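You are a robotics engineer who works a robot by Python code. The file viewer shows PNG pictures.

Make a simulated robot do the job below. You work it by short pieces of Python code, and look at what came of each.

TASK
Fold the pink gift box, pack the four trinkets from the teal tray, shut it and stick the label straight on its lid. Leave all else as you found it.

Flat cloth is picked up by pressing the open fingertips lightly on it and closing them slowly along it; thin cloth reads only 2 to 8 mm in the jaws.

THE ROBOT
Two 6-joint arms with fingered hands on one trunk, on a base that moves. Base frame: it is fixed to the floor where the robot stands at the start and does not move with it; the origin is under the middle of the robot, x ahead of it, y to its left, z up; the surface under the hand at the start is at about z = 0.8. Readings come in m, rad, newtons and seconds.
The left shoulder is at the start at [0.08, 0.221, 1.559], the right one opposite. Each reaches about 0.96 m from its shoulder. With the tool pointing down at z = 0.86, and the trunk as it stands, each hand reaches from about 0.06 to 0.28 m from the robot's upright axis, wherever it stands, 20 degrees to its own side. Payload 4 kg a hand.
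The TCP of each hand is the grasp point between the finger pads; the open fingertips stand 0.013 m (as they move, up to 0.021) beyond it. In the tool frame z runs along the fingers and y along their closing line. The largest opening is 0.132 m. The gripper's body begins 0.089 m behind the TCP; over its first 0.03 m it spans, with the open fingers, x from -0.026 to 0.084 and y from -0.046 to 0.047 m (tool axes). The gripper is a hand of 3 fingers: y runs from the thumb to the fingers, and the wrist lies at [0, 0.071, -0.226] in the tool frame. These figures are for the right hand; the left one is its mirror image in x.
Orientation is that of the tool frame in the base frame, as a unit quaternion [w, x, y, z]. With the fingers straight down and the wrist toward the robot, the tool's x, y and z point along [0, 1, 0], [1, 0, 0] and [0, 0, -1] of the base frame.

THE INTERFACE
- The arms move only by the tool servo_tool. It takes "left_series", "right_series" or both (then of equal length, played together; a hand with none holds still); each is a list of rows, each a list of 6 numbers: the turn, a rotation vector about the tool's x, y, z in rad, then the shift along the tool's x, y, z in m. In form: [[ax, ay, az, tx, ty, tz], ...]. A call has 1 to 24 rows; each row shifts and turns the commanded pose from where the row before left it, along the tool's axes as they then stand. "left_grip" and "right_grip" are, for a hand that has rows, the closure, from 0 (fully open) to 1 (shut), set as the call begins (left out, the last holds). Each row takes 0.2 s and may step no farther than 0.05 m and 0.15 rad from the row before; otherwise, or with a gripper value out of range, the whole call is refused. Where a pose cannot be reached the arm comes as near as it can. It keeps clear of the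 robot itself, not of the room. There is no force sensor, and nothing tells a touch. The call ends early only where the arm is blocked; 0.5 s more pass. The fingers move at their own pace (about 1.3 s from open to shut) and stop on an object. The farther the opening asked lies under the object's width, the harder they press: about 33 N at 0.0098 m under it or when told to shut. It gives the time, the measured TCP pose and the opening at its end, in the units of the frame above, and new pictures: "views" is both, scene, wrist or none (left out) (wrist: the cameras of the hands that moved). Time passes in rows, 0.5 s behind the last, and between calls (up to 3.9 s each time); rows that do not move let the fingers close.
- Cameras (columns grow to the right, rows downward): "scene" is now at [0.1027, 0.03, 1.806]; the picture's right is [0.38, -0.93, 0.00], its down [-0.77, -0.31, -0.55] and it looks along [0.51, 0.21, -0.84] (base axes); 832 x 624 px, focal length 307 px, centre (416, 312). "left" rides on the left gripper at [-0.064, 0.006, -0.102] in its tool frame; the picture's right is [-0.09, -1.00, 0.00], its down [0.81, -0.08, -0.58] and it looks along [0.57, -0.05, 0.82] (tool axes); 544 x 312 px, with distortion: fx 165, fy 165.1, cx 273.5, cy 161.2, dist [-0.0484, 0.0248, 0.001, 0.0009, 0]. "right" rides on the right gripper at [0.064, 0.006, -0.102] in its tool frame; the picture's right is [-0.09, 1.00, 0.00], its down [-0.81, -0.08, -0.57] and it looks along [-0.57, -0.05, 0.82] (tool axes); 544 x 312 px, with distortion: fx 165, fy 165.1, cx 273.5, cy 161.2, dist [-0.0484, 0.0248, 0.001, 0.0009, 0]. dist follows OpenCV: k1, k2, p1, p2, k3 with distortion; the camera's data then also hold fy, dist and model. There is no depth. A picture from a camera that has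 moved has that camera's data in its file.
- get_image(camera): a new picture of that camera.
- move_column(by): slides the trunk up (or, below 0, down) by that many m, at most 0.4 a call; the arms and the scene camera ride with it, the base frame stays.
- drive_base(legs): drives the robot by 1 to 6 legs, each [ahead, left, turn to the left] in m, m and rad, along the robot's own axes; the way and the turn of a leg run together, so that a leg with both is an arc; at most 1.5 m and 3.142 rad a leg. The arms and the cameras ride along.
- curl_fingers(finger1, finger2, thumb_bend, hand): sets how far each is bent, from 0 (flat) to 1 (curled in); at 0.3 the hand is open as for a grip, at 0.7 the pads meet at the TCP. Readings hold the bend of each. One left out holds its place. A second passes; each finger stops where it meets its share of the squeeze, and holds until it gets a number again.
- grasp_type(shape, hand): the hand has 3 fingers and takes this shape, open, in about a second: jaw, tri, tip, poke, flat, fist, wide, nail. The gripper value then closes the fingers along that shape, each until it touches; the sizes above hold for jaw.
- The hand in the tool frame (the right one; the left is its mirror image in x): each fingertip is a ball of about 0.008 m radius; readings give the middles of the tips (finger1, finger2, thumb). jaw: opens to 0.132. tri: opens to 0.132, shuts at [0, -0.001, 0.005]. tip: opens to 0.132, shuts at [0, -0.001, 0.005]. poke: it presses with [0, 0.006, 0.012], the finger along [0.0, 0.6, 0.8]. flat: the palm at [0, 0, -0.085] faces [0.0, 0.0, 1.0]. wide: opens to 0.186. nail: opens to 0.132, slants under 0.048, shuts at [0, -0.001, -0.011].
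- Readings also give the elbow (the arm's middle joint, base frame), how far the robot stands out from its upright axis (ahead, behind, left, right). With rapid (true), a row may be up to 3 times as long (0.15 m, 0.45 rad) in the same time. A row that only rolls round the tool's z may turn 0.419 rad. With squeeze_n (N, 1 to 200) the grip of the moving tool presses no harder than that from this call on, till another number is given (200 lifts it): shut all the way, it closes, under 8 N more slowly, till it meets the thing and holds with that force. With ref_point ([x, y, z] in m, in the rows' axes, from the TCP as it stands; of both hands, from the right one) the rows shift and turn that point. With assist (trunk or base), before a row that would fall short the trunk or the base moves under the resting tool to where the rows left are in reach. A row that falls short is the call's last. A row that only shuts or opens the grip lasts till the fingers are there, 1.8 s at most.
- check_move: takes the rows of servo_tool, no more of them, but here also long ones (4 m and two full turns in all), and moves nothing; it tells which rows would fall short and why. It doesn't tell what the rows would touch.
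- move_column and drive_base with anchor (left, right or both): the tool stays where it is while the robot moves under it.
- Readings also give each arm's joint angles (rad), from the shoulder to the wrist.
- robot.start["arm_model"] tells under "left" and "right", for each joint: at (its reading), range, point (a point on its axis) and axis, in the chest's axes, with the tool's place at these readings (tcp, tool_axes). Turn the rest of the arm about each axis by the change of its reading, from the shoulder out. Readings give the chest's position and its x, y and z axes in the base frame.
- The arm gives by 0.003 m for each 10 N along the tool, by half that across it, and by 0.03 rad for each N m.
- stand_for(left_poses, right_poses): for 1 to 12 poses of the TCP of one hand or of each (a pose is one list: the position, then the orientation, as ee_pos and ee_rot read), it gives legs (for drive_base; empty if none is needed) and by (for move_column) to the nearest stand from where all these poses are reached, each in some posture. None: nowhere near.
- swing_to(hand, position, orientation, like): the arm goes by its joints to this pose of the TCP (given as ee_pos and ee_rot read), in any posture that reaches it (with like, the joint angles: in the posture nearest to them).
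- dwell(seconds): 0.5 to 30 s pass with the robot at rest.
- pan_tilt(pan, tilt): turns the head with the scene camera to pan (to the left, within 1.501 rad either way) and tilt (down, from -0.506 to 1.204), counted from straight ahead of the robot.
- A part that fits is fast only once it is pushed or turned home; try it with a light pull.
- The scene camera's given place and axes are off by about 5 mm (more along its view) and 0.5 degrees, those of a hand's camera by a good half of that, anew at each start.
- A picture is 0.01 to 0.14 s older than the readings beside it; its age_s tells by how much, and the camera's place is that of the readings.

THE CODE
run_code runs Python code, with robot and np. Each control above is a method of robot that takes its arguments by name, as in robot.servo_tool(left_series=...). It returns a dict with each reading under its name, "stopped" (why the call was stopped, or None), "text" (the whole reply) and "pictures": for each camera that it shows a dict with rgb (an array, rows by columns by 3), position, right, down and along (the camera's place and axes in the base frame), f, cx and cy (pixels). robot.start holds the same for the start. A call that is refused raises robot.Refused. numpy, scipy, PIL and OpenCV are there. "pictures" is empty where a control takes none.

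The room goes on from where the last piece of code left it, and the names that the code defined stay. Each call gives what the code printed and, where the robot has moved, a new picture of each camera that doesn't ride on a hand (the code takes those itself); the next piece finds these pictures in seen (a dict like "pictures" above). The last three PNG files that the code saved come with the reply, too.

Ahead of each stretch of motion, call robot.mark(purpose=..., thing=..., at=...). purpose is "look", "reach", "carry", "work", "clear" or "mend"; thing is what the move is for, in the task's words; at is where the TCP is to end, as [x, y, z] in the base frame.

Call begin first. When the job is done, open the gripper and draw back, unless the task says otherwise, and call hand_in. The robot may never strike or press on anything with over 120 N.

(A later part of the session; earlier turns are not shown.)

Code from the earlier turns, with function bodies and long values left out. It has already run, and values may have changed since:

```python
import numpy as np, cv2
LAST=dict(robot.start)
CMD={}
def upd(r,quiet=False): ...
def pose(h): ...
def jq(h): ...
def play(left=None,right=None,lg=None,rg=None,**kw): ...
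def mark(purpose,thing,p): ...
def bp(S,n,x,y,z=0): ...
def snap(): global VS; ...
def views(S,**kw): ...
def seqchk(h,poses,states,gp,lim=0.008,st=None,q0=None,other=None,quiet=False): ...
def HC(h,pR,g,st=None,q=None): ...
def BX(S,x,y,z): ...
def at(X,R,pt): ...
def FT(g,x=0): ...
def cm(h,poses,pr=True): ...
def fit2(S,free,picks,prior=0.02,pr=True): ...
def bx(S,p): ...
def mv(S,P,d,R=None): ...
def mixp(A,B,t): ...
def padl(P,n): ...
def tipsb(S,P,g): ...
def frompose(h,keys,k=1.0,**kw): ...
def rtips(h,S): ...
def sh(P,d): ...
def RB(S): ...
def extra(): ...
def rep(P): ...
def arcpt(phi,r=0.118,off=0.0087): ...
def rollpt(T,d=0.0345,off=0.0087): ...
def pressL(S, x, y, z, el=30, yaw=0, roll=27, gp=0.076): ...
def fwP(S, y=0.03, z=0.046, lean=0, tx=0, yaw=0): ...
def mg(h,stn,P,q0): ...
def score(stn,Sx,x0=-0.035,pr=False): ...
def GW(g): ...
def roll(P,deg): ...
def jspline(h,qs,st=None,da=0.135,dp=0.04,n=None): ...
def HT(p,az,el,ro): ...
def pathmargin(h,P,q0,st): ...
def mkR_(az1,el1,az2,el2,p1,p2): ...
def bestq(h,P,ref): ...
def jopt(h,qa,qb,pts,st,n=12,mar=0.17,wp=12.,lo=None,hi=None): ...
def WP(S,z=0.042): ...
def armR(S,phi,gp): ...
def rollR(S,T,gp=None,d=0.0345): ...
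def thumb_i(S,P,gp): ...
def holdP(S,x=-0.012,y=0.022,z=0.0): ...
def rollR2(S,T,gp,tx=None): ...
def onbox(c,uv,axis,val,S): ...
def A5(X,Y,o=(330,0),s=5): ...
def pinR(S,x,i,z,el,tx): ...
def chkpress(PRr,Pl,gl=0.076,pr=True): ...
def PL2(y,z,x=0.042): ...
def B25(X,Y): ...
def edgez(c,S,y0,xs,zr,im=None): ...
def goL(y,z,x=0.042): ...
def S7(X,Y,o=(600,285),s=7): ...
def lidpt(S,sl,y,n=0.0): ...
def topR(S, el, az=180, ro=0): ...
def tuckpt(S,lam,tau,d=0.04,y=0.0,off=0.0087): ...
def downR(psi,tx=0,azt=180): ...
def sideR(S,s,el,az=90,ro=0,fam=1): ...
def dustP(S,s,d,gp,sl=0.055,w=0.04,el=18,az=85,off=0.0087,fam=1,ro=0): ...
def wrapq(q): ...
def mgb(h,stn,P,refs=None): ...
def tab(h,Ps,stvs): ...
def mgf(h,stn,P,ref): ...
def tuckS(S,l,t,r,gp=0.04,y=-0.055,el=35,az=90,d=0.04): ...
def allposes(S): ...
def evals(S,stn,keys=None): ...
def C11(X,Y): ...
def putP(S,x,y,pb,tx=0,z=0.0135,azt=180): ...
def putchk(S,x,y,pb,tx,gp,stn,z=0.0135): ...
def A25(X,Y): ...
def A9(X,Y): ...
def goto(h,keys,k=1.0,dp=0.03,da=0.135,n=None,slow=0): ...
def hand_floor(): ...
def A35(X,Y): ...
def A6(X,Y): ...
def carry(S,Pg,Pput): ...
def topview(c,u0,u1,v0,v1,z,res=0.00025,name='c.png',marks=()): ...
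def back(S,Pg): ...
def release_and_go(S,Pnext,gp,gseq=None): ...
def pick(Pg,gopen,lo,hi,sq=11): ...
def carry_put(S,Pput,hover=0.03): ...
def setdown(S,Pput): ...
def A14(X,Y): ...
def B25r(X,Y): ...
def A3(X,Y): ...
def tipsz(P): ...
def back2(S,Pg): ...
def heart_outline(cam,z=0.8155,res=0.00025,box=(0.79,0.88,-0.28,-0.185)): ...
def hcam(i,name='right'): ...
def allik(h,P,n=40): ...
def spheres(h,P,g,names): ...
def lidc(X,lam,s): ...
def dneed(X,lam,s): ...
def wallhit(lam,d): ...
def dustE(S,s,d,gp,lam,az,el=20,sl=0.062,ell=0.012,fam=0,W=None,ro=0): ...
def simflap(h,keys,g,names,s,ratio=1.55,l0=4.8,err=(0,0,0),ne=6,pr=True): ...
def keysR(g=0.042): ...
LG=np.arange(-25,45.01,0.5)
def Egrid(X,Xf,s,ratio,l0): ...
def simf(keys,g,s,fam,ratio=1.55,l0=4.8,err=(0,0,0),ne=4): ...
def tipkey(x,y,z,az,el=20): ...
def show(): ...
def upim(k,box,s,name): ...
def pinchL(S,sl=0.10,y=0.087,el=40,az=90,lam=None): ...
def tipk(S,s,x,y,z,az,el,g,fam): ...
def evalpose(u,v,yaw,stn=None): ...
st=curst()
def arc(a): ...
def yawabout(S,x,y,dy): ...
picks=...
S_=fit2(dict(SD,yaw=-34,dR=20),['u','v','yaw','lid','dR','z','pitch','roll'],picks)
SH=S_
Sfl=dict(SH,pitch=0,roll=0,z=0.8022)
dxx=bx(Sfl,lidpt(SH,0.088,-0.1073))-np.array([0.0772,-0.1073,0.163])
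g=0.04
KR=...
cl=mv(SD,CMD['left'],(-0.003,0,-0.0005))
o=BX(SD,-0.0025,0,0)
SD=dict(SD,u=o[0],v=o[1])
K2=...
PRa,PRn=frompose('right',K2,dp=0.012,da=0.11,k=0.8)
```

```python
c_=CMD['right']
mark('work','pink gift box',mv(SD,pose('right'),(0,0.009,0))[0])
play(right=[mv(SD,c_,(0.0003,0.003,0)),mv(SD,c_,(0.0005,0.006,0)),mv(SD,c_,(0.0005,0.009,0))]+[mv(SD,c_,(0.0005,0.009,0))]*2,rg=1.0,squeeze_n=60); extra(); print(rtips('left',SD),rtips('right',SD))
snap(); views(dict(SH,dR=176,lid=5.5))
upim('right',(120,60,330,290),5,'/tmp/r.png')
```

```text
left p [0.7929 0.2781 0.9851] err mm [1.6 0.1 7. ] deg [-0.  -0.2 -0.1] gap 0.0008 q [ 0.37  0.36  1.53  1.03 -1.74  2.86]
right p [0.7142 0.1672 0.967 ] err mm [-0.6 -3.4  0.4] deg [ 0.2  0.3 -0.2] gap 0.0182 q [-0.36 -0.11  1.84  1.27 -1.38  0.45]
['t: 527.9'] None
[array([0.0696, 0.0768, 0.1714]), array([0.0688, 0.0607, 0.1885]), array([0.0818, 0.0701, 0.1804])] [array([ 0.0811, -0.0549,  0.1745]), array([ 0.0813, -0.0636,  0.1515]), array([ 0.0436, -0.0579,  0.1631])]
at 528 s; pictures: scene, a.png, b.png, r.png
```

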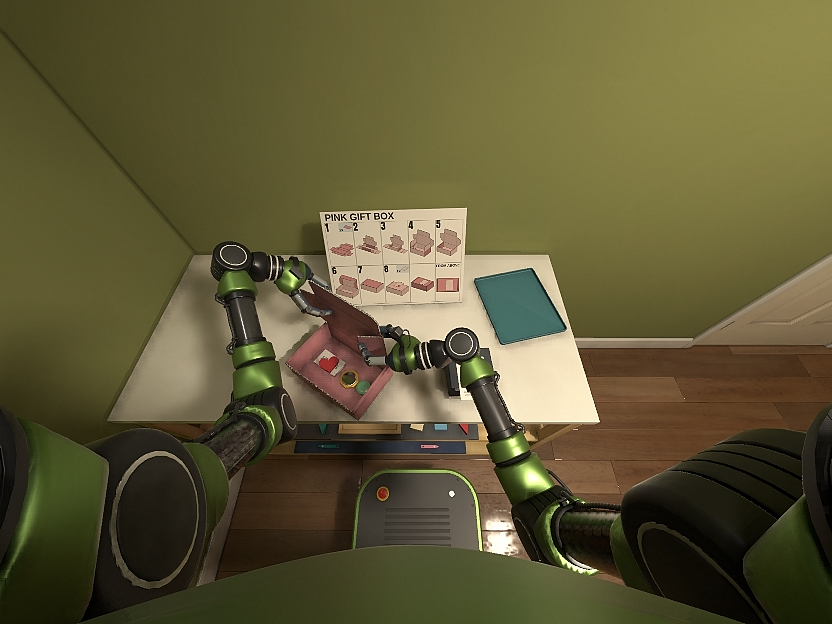

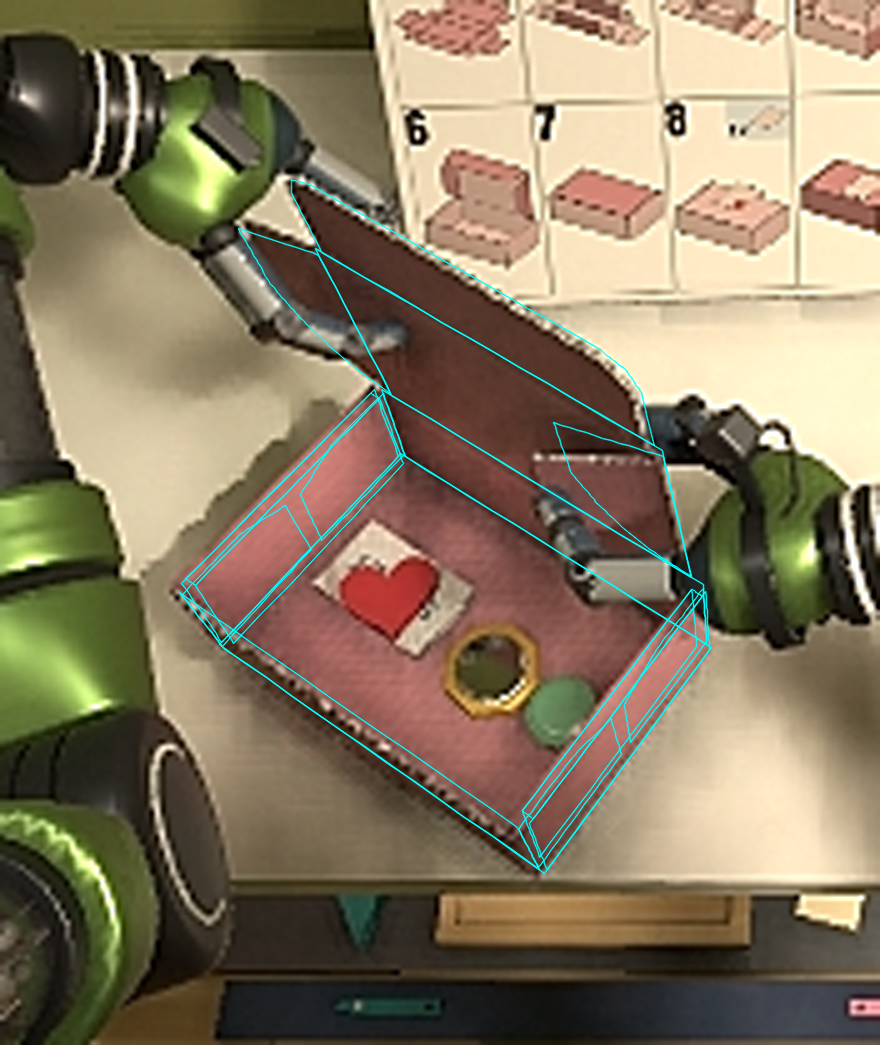

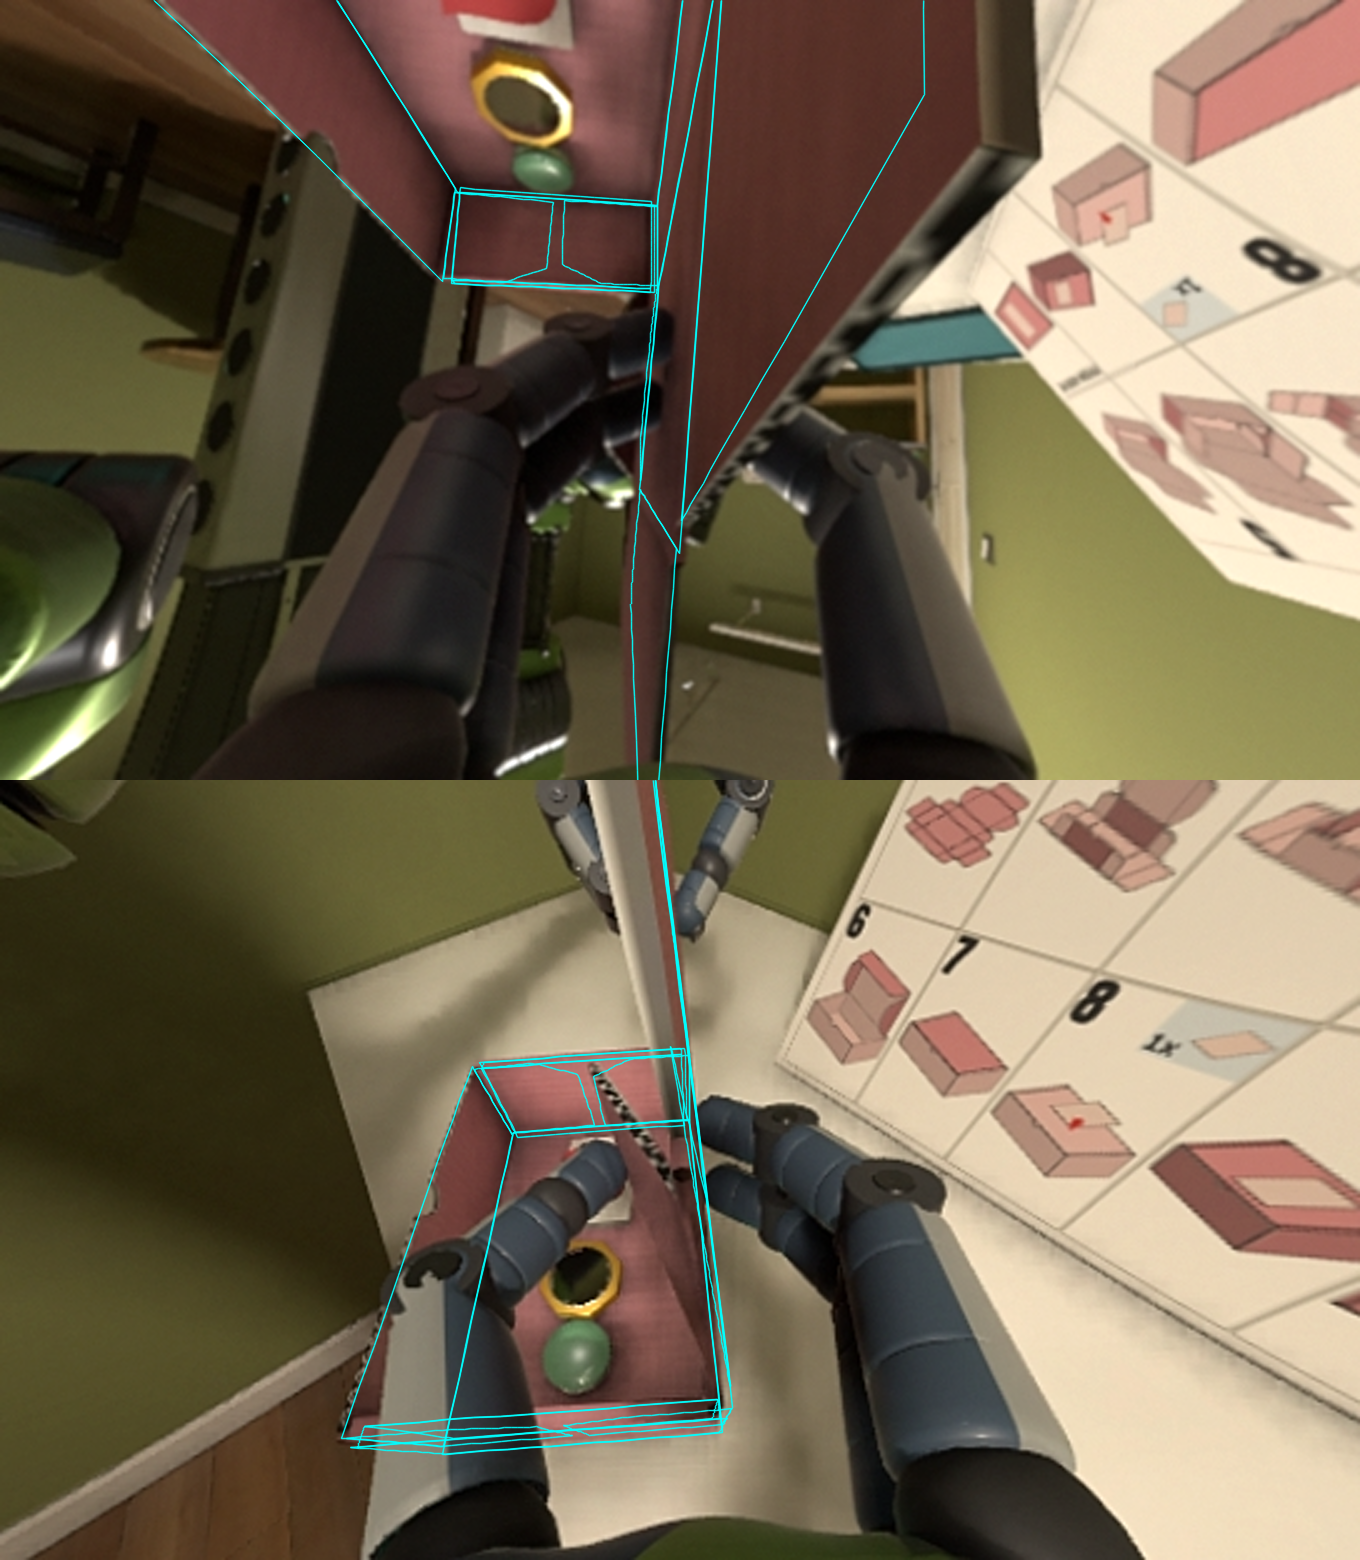

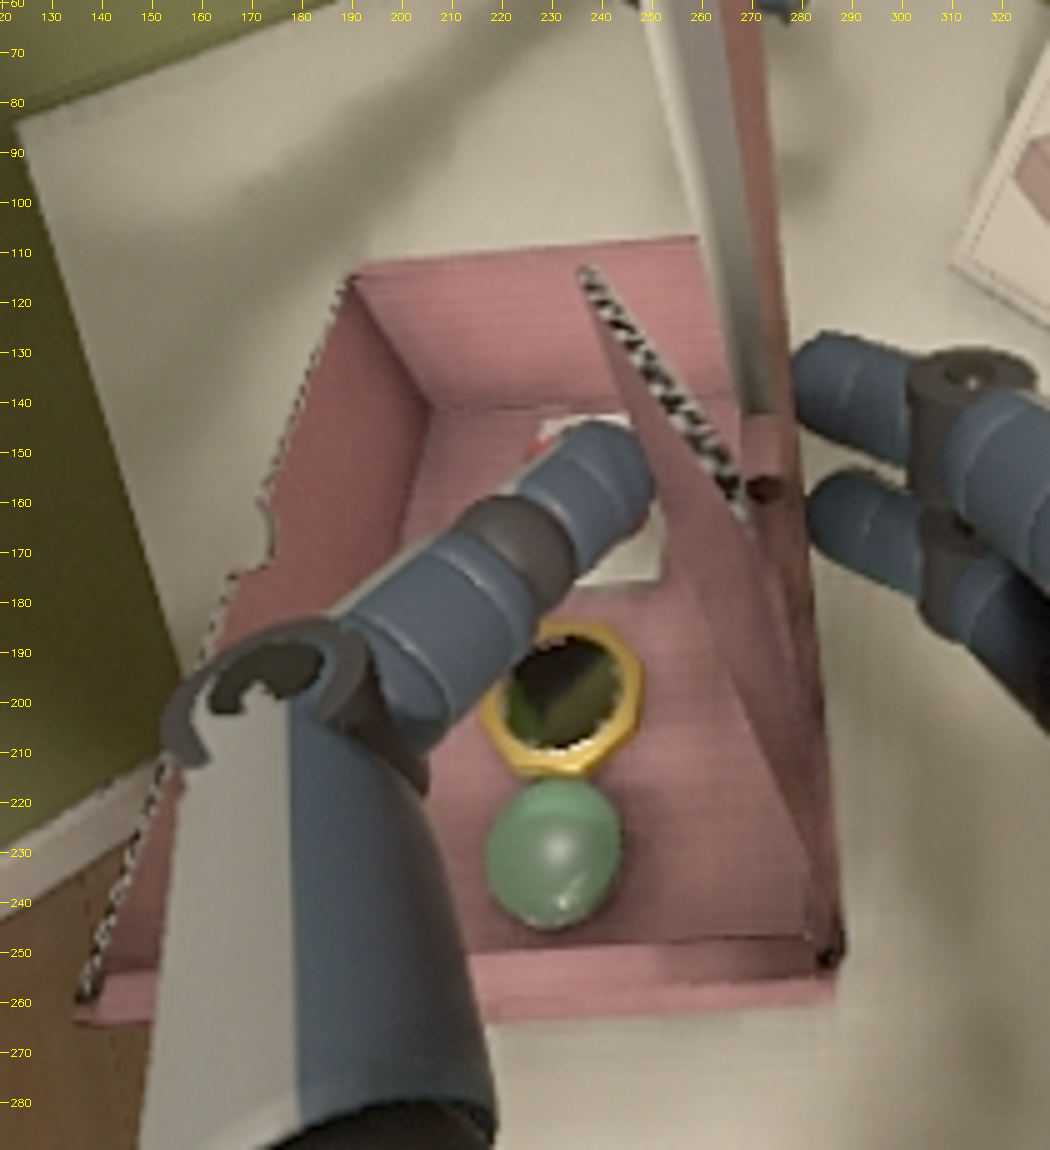

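```python
upd(robot.dwell(seconds=0.5)); show(); print(rtips('right',SD)); print([l for l in LAST['text'].split('\n') if 'right' in l and ('bend' in l or 'finger' in l or 'grip' in l)])
print({k:LAST[k] for k in LAST if 'right' in k and k not in('right_ee_pos','right_ee_rot')})
```

```text
left p [0.7925 0.2783 0.985 ] err mm [1.2 0.3 6.9] deg [-0.1 -0.2 -0.2] gap 0.0008 q [ 0.37  0.36  1.54  1.03 -1.74  2.86]
right p [0.7174 0.168  0.9668] err mm [ 2.6 -2.6  0.2] deg [ 0.   0.2 -0.3] gap 0.0139 q [-0.37 -0.11  1.84  1.26 -1.38  0.45]
[array([ 0.0778, -0.0534,  0.1748]), array([ 0.0779, -0.063 ,  0.1523]), array([ 0.0574, -0.0596,  0.164 ])]
['right_finger_gap: 0.0139', 'right_bend: [0.72, 0.72, 0.62]', 'right_fingertips: [[0.0124, 0.0028, 0.0041], [-0.012, 0.0033, 0.0029], [-0.0002, -0.0173, 0.0013]]']
{'right_finger_gap': 0.0139, 'right_shape': 'wide', 'right_bend': [0.72, 0.72, 0.62], 'right_fingertips': [[0.0124, 0.0028, 0.0041], [-0.012, 0.0033, 0.0029], [-0.0002, -0.0173, 0.0013]], 'right_joint angles': [-0.367, -0.108, 0.0, 1.836, 1.265, -1.377, 0.45], 'right_elbow': [0.2808, -0.2431, 1.028], "right joints allow a turn about the tool's z of": [1.92, -3.84]}
at 528 s; pictures: scene
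```

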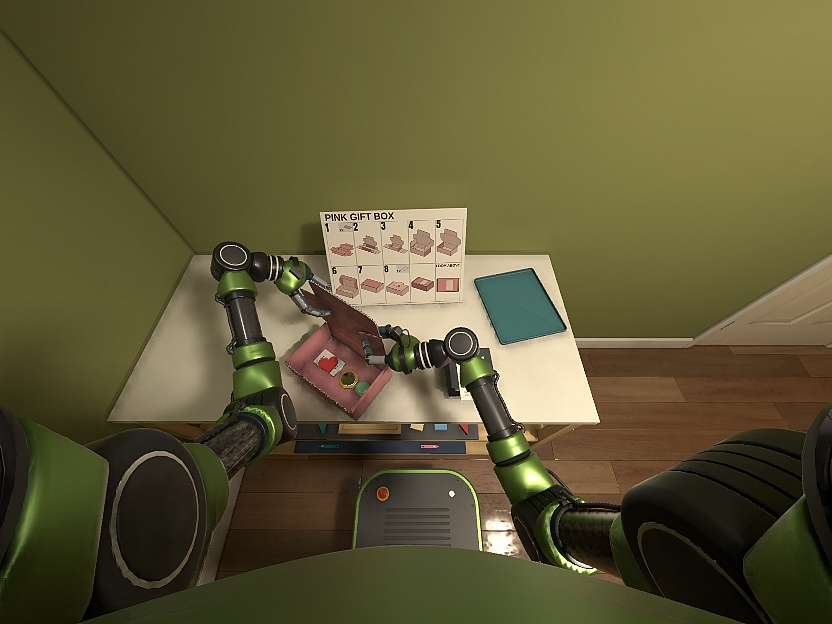

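```python
snap(); print(LAST['t'],LAST['right_fingertips']); views(dict(SH,dR=170,lid=5.5))
upim('right',(120,60,330,290),5,'/tmp/r.png')
```

```text
528.4 [[0.0124, 0.0028, 0.0041], [-0.012, 0.0033, 0.0029], [-0.0002, -0.0173, 0.0013]]
at 528 s; pictures: a.png, b.png, r.png
```

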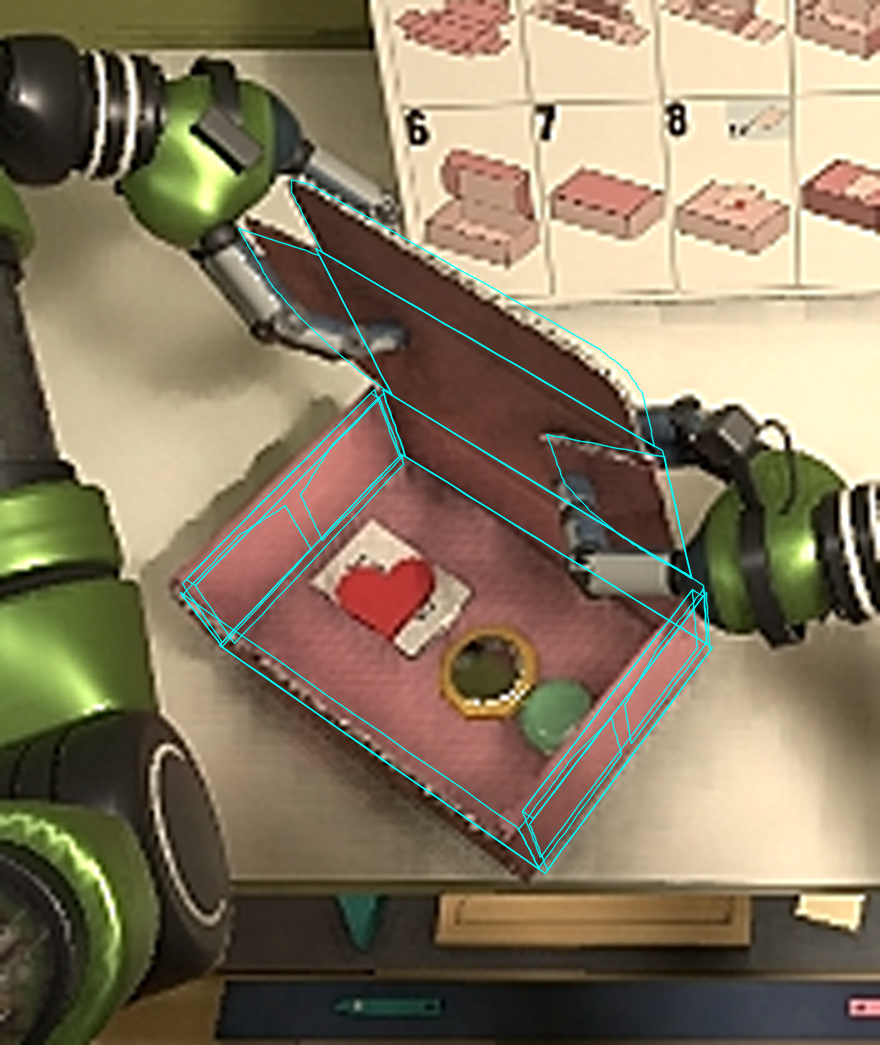

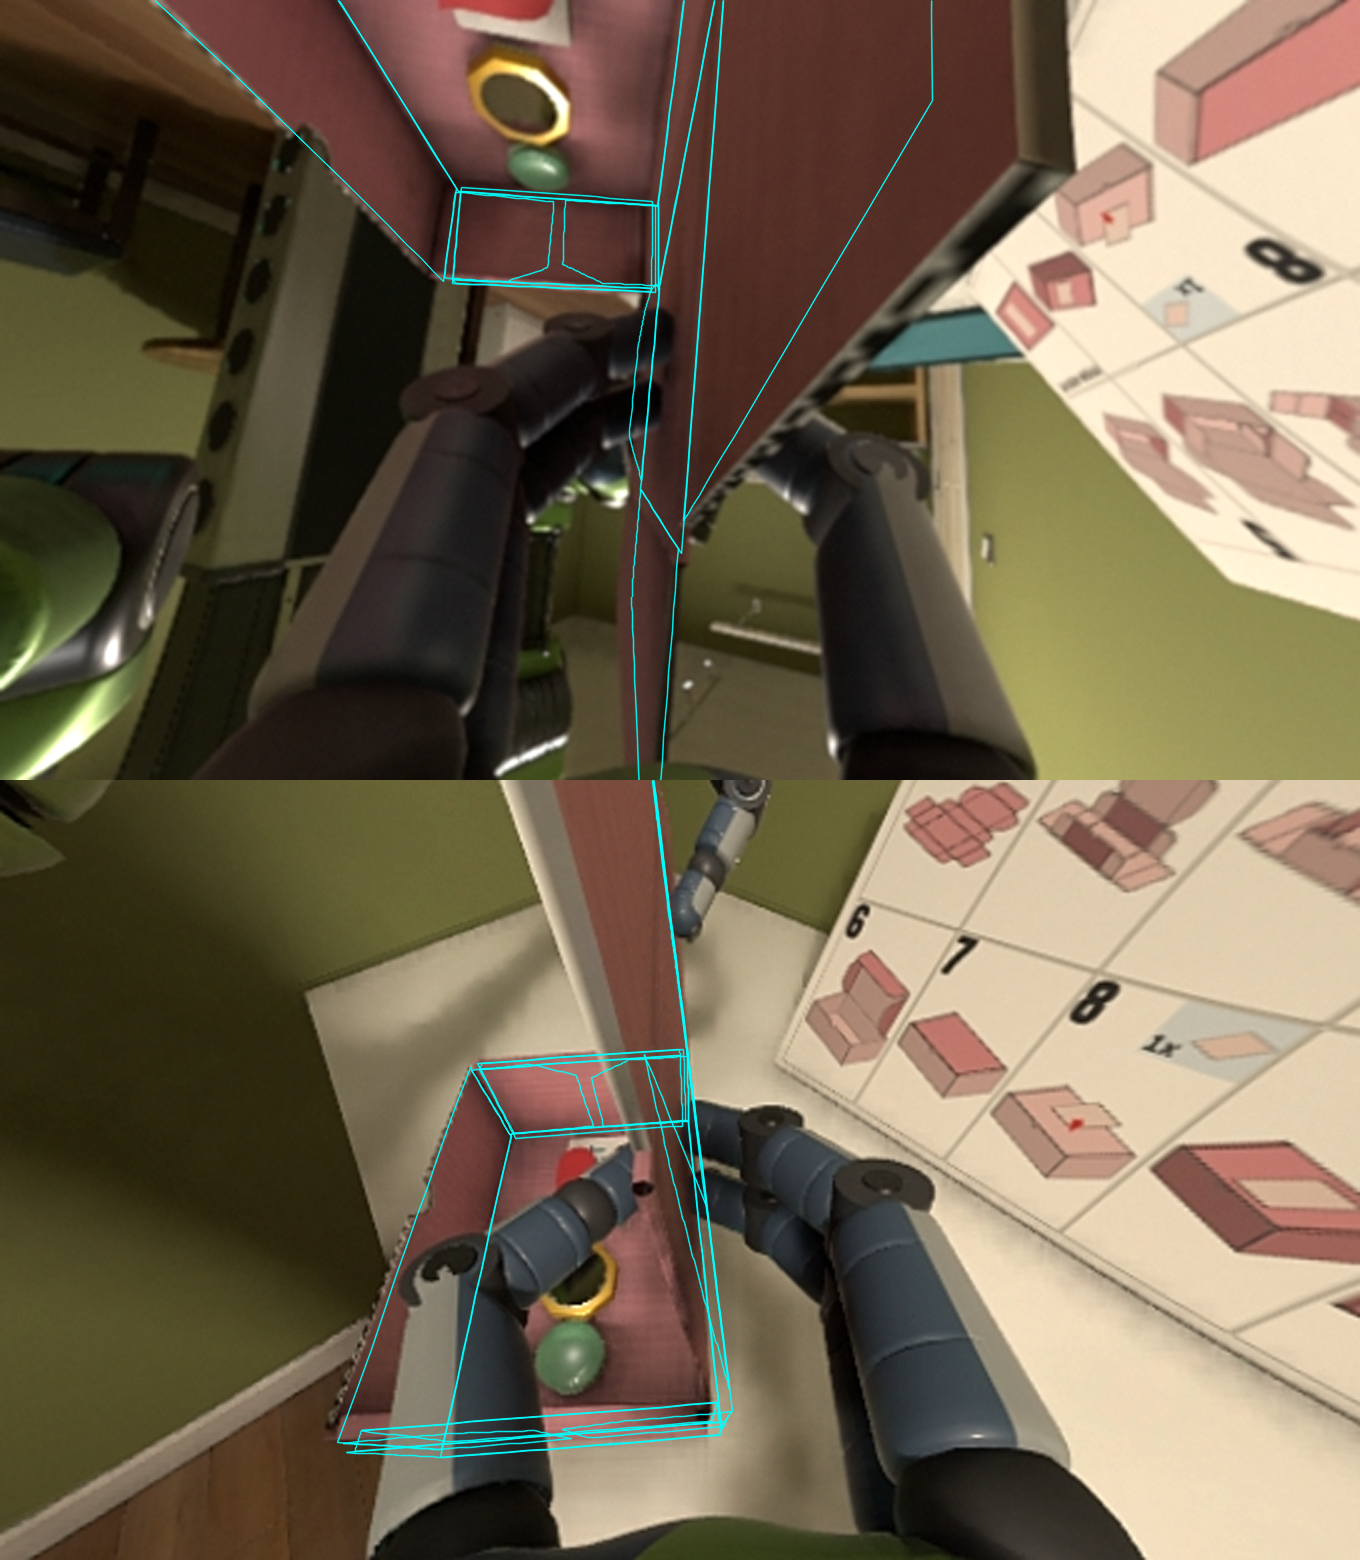

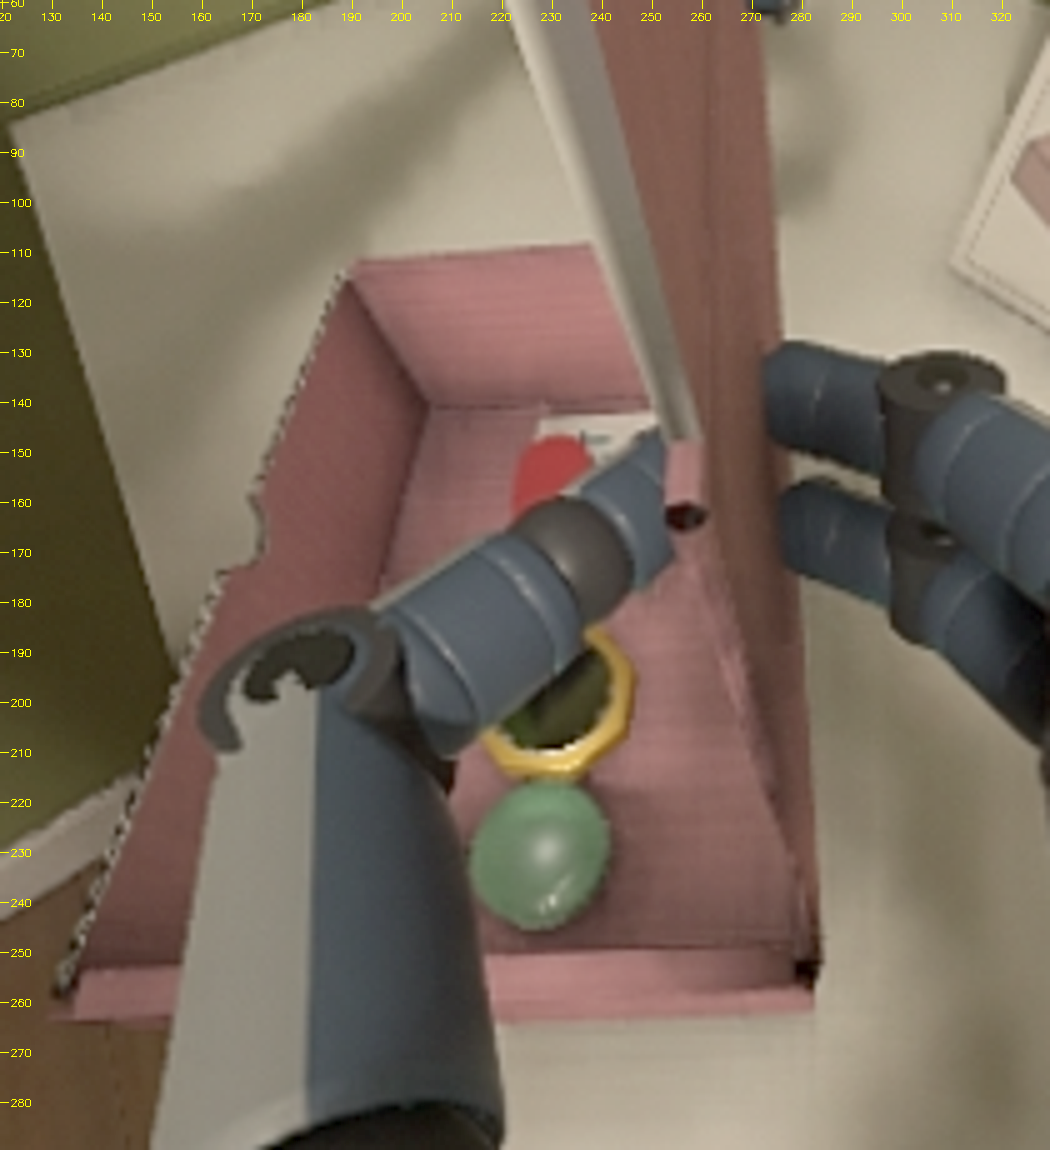

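```python
picks=[('right','base',(0.079,-0.12,0.0765),282.5,262),('right','base',(-0.079,-0.12,0.0765),130,264),('right','base',(-0.076,0.1105,0.001),205,140.5),('right','base',(-0.077,0.1105,0.0765),189.5,115),
('right','lid',(0.3027,-0.1027),256,147),('right','lid',(0.2967,-0.1073),257,163),
('left','base',(-0.076,-0.1105,0.001),445/2.5,186/2.5),('left','base',(-0.076,-0.1105,0.0765),435/2.5,277/2.5),('left','dL',(0.2717,0.1736),1046/2.5,168/2.5)]
SH=fit2(dict(SH,dR=177,dL=0),['u','v','yaw','lid','z','pitch','roll'],picks)
print([np.round(bp(SH,'base',x,y),4) for x in (-0.079,0.079) for y in (-0.12,0.12)])
# flat state about the back bottom edge
e0=(np.array(bp(SH,'base',0.079,-0.12))+np.array(bp(SH,'base',0.079,0.12)))/2
SI=dict(SH,pitch=0,roll=0,z=0.8015,lid=4.5);p_=BX(SI,0.079,0,0);SI['u']+=e0[0]-p_[0];SI['v']+=e0[1]-p_[1]
print(SI['u'],SI['v'],rtips('left',SI),rtips('right',SI))
ql=jq('left')
def incl(R,S,g):
    C=[x for x in HC('left',(np.zeros(3),np.eye(3)),g) if x[0]=='f12'][0];d=RB(S).T@R@(C[1]-C[2]);return np.degrees(np.arctan2(-d[0],d[1]))
for yaw in (-34.5,-30):
    S_=yawabout(SI,0.075,0.07,yaw-SI['yaw'])
    for el in (15,30,45):
        for az,ro in ((100,0),(112,0),(125,0),(125,-15),(125,15),(138,-25),(138,25)):
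            R=sideR(S_,1,el,az,ro,1)
            ms=[mgf('left',st,at(BX(S_,x,y,0.155),R,FT(0.04)),ql) for x,y in ((0.105,0.185),(0.075,0.163),(0.04,0.14))]
            if min(ms[1:])>0.08: print(yaw,el,az,ro,'nu %.0f'%incl(R,S_,0.04),np.round(ms,2))
```

```text
{'u': 0.6844, 'v': 0.2641, 'yaw': -35.4849, 'lid': 3.8748, 'z': 0.8058, 'pitch': 2.564, 'roll': -0.517} res [ 3.6 -2.8 -2.9  0.7  1.3  1.7  0.8 -0.7 -1.1 -4.2  1.3  5.  -0.9 -3.  -1.8 -1.1 -0.  -0.1]
[array([0.5505, 0.2122, 0.8104]), array([0.6897, 0.4076, 0.8083]), array([0.679 , 0.1205, 0.8033]), array([0.8182, 0.316 , 0.8012])]
0.6843006845986858 0.26414375341927 [array([0.0712, 0.0788, 0.172 ]), array([0.0711, 0.0627, 0.1891]), array([0.0838, 0.0726, 0.181 ])] [array([ 0.0856, -0.0509,  0.1755]), array([ 0.086 , -0.0604,  0.153 ]), array([ 0.0655, -0.0579,  0.1647])]
-34.5 15 112 0 nu 51 [-1.    0.33  0.21]
-34.5 15 125 15 nu 63 [0.39 0.4  0.32]
-34.5 15 138 25 nu 74 [0.55 0.48 0.43]
-34.5 30 100 0 nu 42 [-1.    0.38  0.29]
-34.5 30 112 0 nu 54 [0.32 0.22 0.16]
-34.5 30 125 15 nu 64 [0.39 0.32 0.27]
-34.5 30 138 25 nu 75 [0.43 0.38 0.35]
-34.5 45 100 0 nu 48 [0.41 0.33 0.28]
-34.5 45 112 0 nu 60 [0.23 0.18 0.15]
-34.5 45 125 15 nu 68 [0.31 0.27 0.25]
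-34.5 45 138 25 nu 78 [0.33 0.3  0.28]
-30 15 112 0 nu 51 [-1.    0.25  0.14]
-30 15 125 15 nu 63 [0.45 0.35 0.29]
-30 15 138 25 nu 74 [0.51 0.45 0.41]
-30 30 100 0 nu 42 [0.21 0.32 0.23]
-30 30 112 0 nu 54 [0.24 0.16 0.11]
-30 30 125 15 nu 64 [0.33 0.27 0.23]
-30 30 138 25 nu 75 [0.38 0.34 0.32]
-30 45 100 0 nu 48 [0.34 0.27 0.23]
-30 45 112 0 nu 60 [0.17 0.12 0.09]
-30 45 125 15 nu 68 [0.25 0.22 0.2 ]
-30 45 138 25 nu 78 [0.28 0.25 0.24]
at 528 s; pictures: none, as the robot has not moved
```

```python
SD=dict(SI,dR=177,lid=4.5); g=0.04
def simL(keys,g,ratio=100,l0=4.5,err=(0,0,0),ne=4):
    C=HC('left',(np.zeros(3),np.eye(3)),g)
    A=np.array([np.r_[a_+(b_-a_)*t,r_] for nm in('f11','f21','f22','f12') for n_,a_,b_,r_ in C if n_==nm for t in np.linspace(0,1,7)])
    F=np.array([np.r_[b_,r_] for n_,a_,b_,r_ in C if n_ in('th1','th2')])
    Rb=RB(SD);o=BX(SD,0,0,0);k_=int(np.argmin(abs(LG-l0)));out=[]
    for P in keys:
        X=np.c_[(A[:,:3]@P[1].T+P[0]-o)@Rb+np.array(err),A[:,3]]
        d,i,w,ss,mrg=dneed(X,l0,1)
        sT,yT,nT=lidc(np.c_[(F[:,:3]@P[1].T+P[0]-o)@Rb+np.array(err),F[:,3]],l0,1)
        s_,y_,n_=lidc(X[[20,27]],l0,1)
        out.append('%.0f[%s%d w%.0f s%.0f r%.0f|th y%.0f n%.0f]'%(d,('f11','f21','f22','f12')[i//7],i%7,w*1e3,ss*1e3,np.hypot(y_,n_).max()*1e3,yT[-1]*1e3,nT[-1]*1e3))
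    print(' '.join(out))
def solveL(d,az,el,ro,rho,sl=0.085,g=0.04):
    # place the finger pair's midpoint at radius rho so that the flap stands at d
    R=sideR(SD,1,el,az,ro,1)
    C=HC('left',(np.zeros(3),np.eye(3)),g)
    A=np.array([np.r_[a_+(b_-a_)*t,r_] for n_,a_,b_,r_ in C if n_ in('f11','f21','f22','f12') for t in np.linspace(0,1,7)])
    def P_(phi):
        t=np.radians(phi);return at(lidpt(SD,sl,0.1073+rho*np.cos(t),-rho*np.sin(t)),R,FT(g))
    lo,hi=d-70,d
    for it in range(20):
        m=(lo+hi)/2;P=P_(m);X=np.c_[(A[:,:3]@P[1].T+P[0]-BX(SD,0,0,0))@RB(SD),A[:,3]]
        if dneed(X,SD['lid'],1)[0]>max(d,1e-3): hi=m
        else: lo=m
    return P_(lo)
KL=[solveL(*k) for k in ((0,126,26,16,0.060),(14,133,27,21,0.058),(28,138,28,25,0.056),(44,139,28,25,0.053),(60,137,28,24,0.050),(76,130,28,19,0.047),(92,119,28,12,0.045),(108,107,27,5,0.044),(124,98,26,0,0.044),(138,93,25,0,0.045),(150,92,25,0,0.047))]
simL(KL,g)
for P in KL: print(tipsb(SD,P,g))
ds=[0,14,28,44,60,76,92,108,124,138,150]
seqchk('left',KL,[dict(SD,dL=d) for d in ds],[g]*len(KL),0.012,q0=jq('left'),other=HC('right',pose('right'),0.005))
```

```text
0[f110 w56 s95 r62|th y47 n106] 14[f210 w55 s115 r63|th y67 n91] 28[f210 w65 s114 r62|th y79 n73] 44[f214 w66 s106 r60|th y83 n35] 60[f216 w64 s102 r56|th y71 n16] 76[f226 w41 s94 r51|th y52 n8] 92[f226 w40 s94 r47|th y35 n9] 108[f226 w41 s94 r45|th y15 n11] 124[f226 w42 s95 r43|th y-4 n14] 138[f226 w45 s95 r46|th y-20 n18] 150[f226 w48 s95 r49|th y-31 n23]
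[array([0.1285, 0.1218, 0.1741]), array([0.1279, 0.1339, 0.1534]), array([0.176 , 0.1552, 0.1783])]
[array([0.116 , 0.1386, 0.1728]), array([0.1153, 0.1519, 0.1529]), array([0.1603, 0.1755, 0.1815])]
[array([0.0998, 0.1489, 0.1713]), array([0.099 , 0.1633, 0.1521]), array([0.1417, 0.1875, 0.1834])]
[array([0.0632, 0.1523, 0.1687]), array([0.0622, 0.1667, 0.1495]), array([0.1044, 0.1916, 0.1809])]
[array([0.0434, 0.1409, 0.1674]), array([0.0425, 0.1551, 0.1481]), array([0.0857, 0.1792, 0.1787])]
[array([0.0325, 0.1254, 0.167 ]), array([0.0316, 0.1386, 0.147 ]), array([0.0784, 0.1606, 0.1739])]
[array([0.0295, 0.1144, 0.1672]), array([0.0285, 0.1265, 0.1464]), array([0.08  , 0.1434, 0.1677])]
[array([0.0286, 0.1028, 0.1674]), array([0.0275, 0.1138, 0.1461]), array([0.0827, 0.1236, 0.1616])]
[array([0.0302, 0.0908, 0.1676]), array([0.0288, 0.1012, 0.146 ]), array([0.0858, 0.1048, 0.1573])]
[array([0.0334, 0.0795, 0.168 ]), array([0.0329, 0.0896, 0.1462]), array([0.09  , 0.0885, 0.1575])]
[array([0.0383, 0.0696, 0.1683]), array([0.038 , 0.0798, 0.1466]), array([0.0951, 0.0776, 0.1579])]
left 11 rows; ikerr 0.0000 margin [1.23 1.44 1.01 1.44 0.19 0.22] max step 0.11 other (np.float64(0.112), 'th2', 'f12', 10) q end [ 0.43  0.5   1.07  1.23 -1.81  2.76]
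    ('f10', 'dL') rows 0-2 min -6.5 mm at 0
    ('f11', 'dL') rows 0-4 min -3.9 mm at 0
    ('f20', 'dL') rows 0-3 min -5.5 mm at 1
    ('f21', 'dL') rows 0-6 min -4.0 mm at 1
    ('f12', 'dL') rows 3-10 min 5.4 mm at 10
    ('f22', 'dL') rows 3-10 min -2.8 mm at 5
    ('th2', 'lid') rows 7-10 min 1.8 mm at 8
    ('th2', 'dL') rows 7-8 min 5.3 mm at 8
at 528 s; pictures: none, as the robot has not moved
```

```python
def edgeL(d,az,el,ro,ell,sl=0.097,g=0.04,clear=0):
    R=sideR(SD,1,el,az,ro,1);C={x[0]:x for x in HC('left',(np.zeros(3),np.eye(3)),g)}
    A,B_,C_=C['f22'][2],C['f22'][1],C['f21'][1];L1=np.linalg.norm(B_-A)
    if ell<=L1: e=(B_-A)/L1;p=A+e*ell;r=0.008+0.0015*(ell/L1)**3
    else: e=(C_-B_)/np.linalg.norm(C_-B_);p=B_+e*(ell-L1);r=0.0095
    ew=R@e;n=np.cross(ew,[0,0,1.]);n/=np.linalg.norm(n)
    if n@(RB(SD)@np.array([-1,-1,0]))<0: n=-n
    t=np.radians(d);E=lidpt(SD,sl,0.1073+0.0663*np.cos(t),-0.0663*np.sin(t))
    return at(E-n*(r+0.0005+clear),R,p)
KL=[edgeL(0,118,26,11,0.021,clear=0.006),edgeL(2,121,26,13,0.021),edgeL(15,130,27,19,0.021),edgeL(29,137,28,24,0.022),edgeL(44,139,28,25,0.023),edgeL(60,137,28,24,0.025)]
KL+=[solveL(*k) for k in ((76,130,28,19,0.047),(92,118,28,11,0.046),(108,105,27,4,0.045),(124,96,26,0,0.044),(138,93,25,0,0.045),(150,92,25,0,0.047))]
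for err in ((0,0,0),(0,0.004,0),(0,-0.004,0),(-0.004,0,0)): simL(KL,g,err=err)
for P in KL: print(tipsb(SD,P,g))
ds=[0,2,15,29,44,60,76,92,108,124,138,150]
seqchk('left',KL,[dict(SD,dL=d) for d in ds],[g]*len(KL),0.012,q0=jq('left'),other=HC('right',pose('right'),0.005))
pl=pose('left')
A1=(pl[0]-0.05*pl[1][:,2],pl[1]);A2=(pl[0]-0.095*pl[1][:,2]+RB(SD)@np.array([0.012,0.004,0.004]),mixp(pl,KL[0],0.15)[1])
A3=(mv(SD,KL[0],(0.010,-0.012,0.065))[0],mixp(pl,KL[0],0.6)[1]);A4=mv(SD,KL[0],(0.008,0.0,0.025))
PLa,PLn=frompose('left',[A1,A2,A3,A4,KL[0]],dp=0.025,da=0.12,k=0)
print(len(PLa),[np.round(bx(SD,p[0]),3) for p in PLn])
seqchk('left',PLn,[SD]*len(PLn),[g]*len(PLn),0.014)
```

```text
0[f225 w66 s89 r83|th y96 n76] 0[f222 w66 s94 r78|th y93 n70] 13[f221 w66 s96 r78|th y99 n52] 29[f216 w66 s97 r76|th y98 n35] 44[f216 w66 s97 r70|th y90 n21] 60[f216 w66 s96 r60|th y73 n12] 76[f226 w41 s94 r51|th y52 n8] 92[f226 w41 s94 r48|th y34 n9] 108[f226 w42 s94 r46|th y13 n11] 124[f226 w42 s95 r43|th y-6 n14] 138[f226 w45 s95 r46|th y-20 n18] 150[f226 w48 s95 r49|th y-31 n23]
0[f110 w66 s90 r87|th y100 n76] 0[f224 w66 s91 r82|th y97 n70] 7[f223 w66 s93 r82|th y103 n52] 22[f222 w66 s94 r80|th y102 n35] 38[f222 w66 s94 r74|th y94 n21] 56[f216 w66 s96 r63|th y77 n12] 71[f216 w66 s103 r53|th y56 n8] 86[f226 w42 s94 r50|th y38 n9] 103[f226 w41 s94 r46|th y17 n11] 119[f226 w41 s95 r43|th y-2 n14] 134[f226 w43 s95 r44|th y-16 n18] 147[f226 w45 s95 r46|th y-27 n23]
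0[f222 w66 s94 r79|th y92 n76] 7[f216 w66 s97 r74|th y89 n70] 20[f216 w66 s97 r74|th y95 n52] 34[f216 w66 s97 r72|th y94 n35] 48[f216 w66 s97 r66|th y86 n21] 63[f216 w66 s96 r57|th y69 n12] 82[f226 w39 s94 r48|th y48 n8] 98[f226 w41 s94 r47|th y30 n9] 113[f226 w42 s94 r45|th y9 n11] 128[f226 w44 s95 r45|th y-10 n14] 141[f226 w48 s95 r48|th y-24 n18] 152[f226 w52 s95 r52|th y-35 n23]
0[f224 w66 s91 r82|th y96 n72] 3[f222 w66 s94 r77|th y93 n66] 15[f222 w66 s94 r78|th y99 n48] 29[f222 w66 s94 r77|th y98 n31] 43[f221 w66 s96 r71|th y90 n17] 60[f216 w66 s96 r62|th y73 n8] 77[f226 w44 s94 r54|th y52 n4] 92[f226 w45 s94 r52|th y34 n5] 106[f226 w46 s95 r50|th y13 n7] 121[f226 w46 s95 r47|th y-6 n10] 134[f226 w48 s95 r49|th y-20 n14] 146[f226 w51 s95 r52|th y-31 n19]
[array([0.0962, 0.1758, 0.1654]), array([0.0954, 0.187 , 0.1442]), array([0.147 , 0.2042, 0.165 ])]
[array([0.0908, 0.1716, 0.1656]), array([0.0902, 0.1832, 0.1445]), array([0.1406, 0.2019, 0.167 ])]
[array([0.0762, 0.1723, 0.1651]), array([0.0756, 0.1852, 0.1449]), array([0.1221, 0.2077, 0.172 ])]
[array([0.0622, 0.1683, 0.1642]), array([0.0613, 0.1825, 0.1449]), array([0.1045, 0.2067, 0.1755])]
[array([0.0492, 0.1586, 0.1632]), array([0.0481, 0.173 , 0.144 ]), array([0.0904, 0.1979, 0.1753])]
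[array([0.0399, 0.1431, 0.1618]), array([0.039 , 0.1573, 0.1424]), array([0.0822, 0.1814, 0.173 ])]
[array([0.0325, 0.1254, 0.167 ]), array([0.0316, 0.1386, 0.147 ]), array([0.0784, 0.1606, 0.1739])]
[array([0.0285, 0.1144, 0.1671]), array([0.0273, 0.1263, 0.1463]), array([0.0793, 0.1429, 0.1668])]
[array([0.0276, 0.1025, 0.1673]), array([0.0264, 0.1134, 0.146 ]), array([0.0822, 0.1218, 0.1606])]
[array([0.0301, 0.0907, 0.1676]), array([0.029 , 0.1012, 0.146 ]), array([0.0861, 0.1028, 0.1573])]
[array([0.0334, 0.0795, 0.168 ]), array([0.0329, 0.0896, 0.1462]), array([0.09  , 0.0885, 0.1575])]
[array([0.0383, 0.0696, 0.1683]), array([0.038 , 0.0798, 0.1466]), array([0.0951, 0.0776, 0.1579])]
left 12 rows; ikerr 0.0000 margin [1.23 1.44 0.69 1.43 0.19 0.23] max step 0.22 other (np.float64(0.112), 'th2', 'f12', 11) q end [ 0.43  0.5   1.07  1.23 -1.81  2.76]
    ('f21', 'dL') rows 0-7 min -2.4 mm at 5
    ('f22', 'dL') rows 0-11 min -2.8 mm at 6
    ('f12', 'dL') rows 1-11 min 5.4 mm at 11
    ('f11', 'dL') rows 5-5 min 11.9 mm at 5
    ('th2', 'lid') rows 8-11 min 2.1 mm at 9
    ('th2', 'dL') rows 8-9 min 6.2 mm at 9
11 [array([0.077, 0.085, 0.193]), array([0.075, 0.102, 0.21 ]), array([0.076, 0.118, 0.227]), array([0.077, 0.134, 0.245]), array([0.089, 0.151, 0.253]), array([0.107, 0.166, 0.246]), array([0.124, 0.179, 0.235]), array([0.13 , 0.187, 0.219]), array([0.128, 0.194, 0.196]), array([0.123, 0.197, 0.173]), array([0.119, 0.196, 0.162])]
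left 11 rows; ikerr 0.0000 margin [1.34 1.47 0.69 1.51 0.2  0.1 ] max step 0.13 other (9,) q end [ 0.52  0.69  0.72  1.35 -1.48  2.56]
    ('f12', 'lid') rows 0-0 min 13.3 mm at 0
    ('f22', 'lid') rows 0-2 min 10.1 mm at 0
    ('f22', 'T') rows 1-3 min 9.5 mm at 2
    ('f12', 'dL') rows 2-10 min 12.7 mm at 2
    ('f21', 'dL') rows 8-10 min 6.1 mm at 10
    ('f22', 'dL') rows 9-10 min 5.6 mm at 10
at 528 s; pictures: none, as the robot has not moved
```

```python
cl=CMD['left'];cr=CMD['right']
L1=[sh(cl,(0,0,0.003)),sh(cl,(0,0,0.007))]
R1=[mv(SD,cr,(0.0015,0,-0.003)),mv(SD,cr,(0.003,0,-0.0065))]
mark('work','pink gift box',pose('right')[0])
play(left=L1,right=R1); print(rtips('right',SD))
KL0=mv(SD,KL[0],(0.001,-0.001,0))
pl=pose('left')
A1=(pl[0]-0.05*pl[1][:,2],pl[1]);A2=(pl[0]-0.095*pl[1][:,2]+RB(SD)@np.array([0.010,0.007,0.004]),mixp(pl,KL0,0.15)[1])
A3=(mv(SD,KL0,(0.010,-0.008,0.065))[0],mixp(pl,KL0,0.6)[1]);A4=mv(SD,KL0,(0.008,0.002,0.025))
PLa,PLn=frompose('left',[A1,A2,A3,A4,KL0],dp=0.027,da=0.12,k=0.5)
cl=CMD['left'];cr=CMD['right']
L2=[cl]+PLa
Rf_=mv(SD,cr,(-0.006,0,-0.0015))
R2=padl([cr,cr,mixp(cr,Rf_,0.5),Rf_],len(L2))
if cm('left',L2):
    mark('reach','pink gift box',KL0[0])
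    play(left=L2,right=R2,lg=GW(0.04)); extra(); print(rtips('right',SD),rtips('left',SD))
snap(); views(SD)
```

```text
left p [0.7927 0.2778 0.9858] err mm [ 1.5 -0.2  0.7] deg [ 0.  -0.  -0.3] gap 0.0006 q [ 0.36  0.36  1.54  1.03 -1.74  2.87]
right p [0.7171 0.1677 0.9656] err mm [-0.2 -1.1  5.5] deg [ 0.5  0.  -0.1] gap 0.0124 q [-0.36 -0.11  1.83  1.28 -1.38  0.44]
[array([ 0.0853, -0.0516,  0.174 ]), array([ 0.0849, -0.061 ,  0.1518]), array([ 0.0654, -0.0584,  0.1636])]
   CM: every row is in reach
left p [0.8938 0.3514 0.9624] err mm [-0.8 -2.1 -0.6] deg [-0.1  0.1 -0. ] gap 0.0395 q [ 0.52  0.66  0.78  1.35 -1.48  2.59]
right p [0.7131 0.1706 0.9667] err mm [ 0.8 -1.7  8.1] deg [ 0.6 -0.2 -0.2] gap 0.0119 q [-0.37 -0.12  1.84  1.27 -1.36  0.44]
['t: 533.3'] None
[array([ 0.0795, -0.0512,  0.1753]), array([ 0.0801, -0.0609,  0.1529]), array([ 0.0589, -0.0584,  0.1647])] [array([0.0965, 0.1837, 0.1437]), array([0.0976, 0.1711, 0.1637]), array([0.1481, 0.2011, 0.1637])]
at 533 s; pictures: scene, a.png, b.png
```

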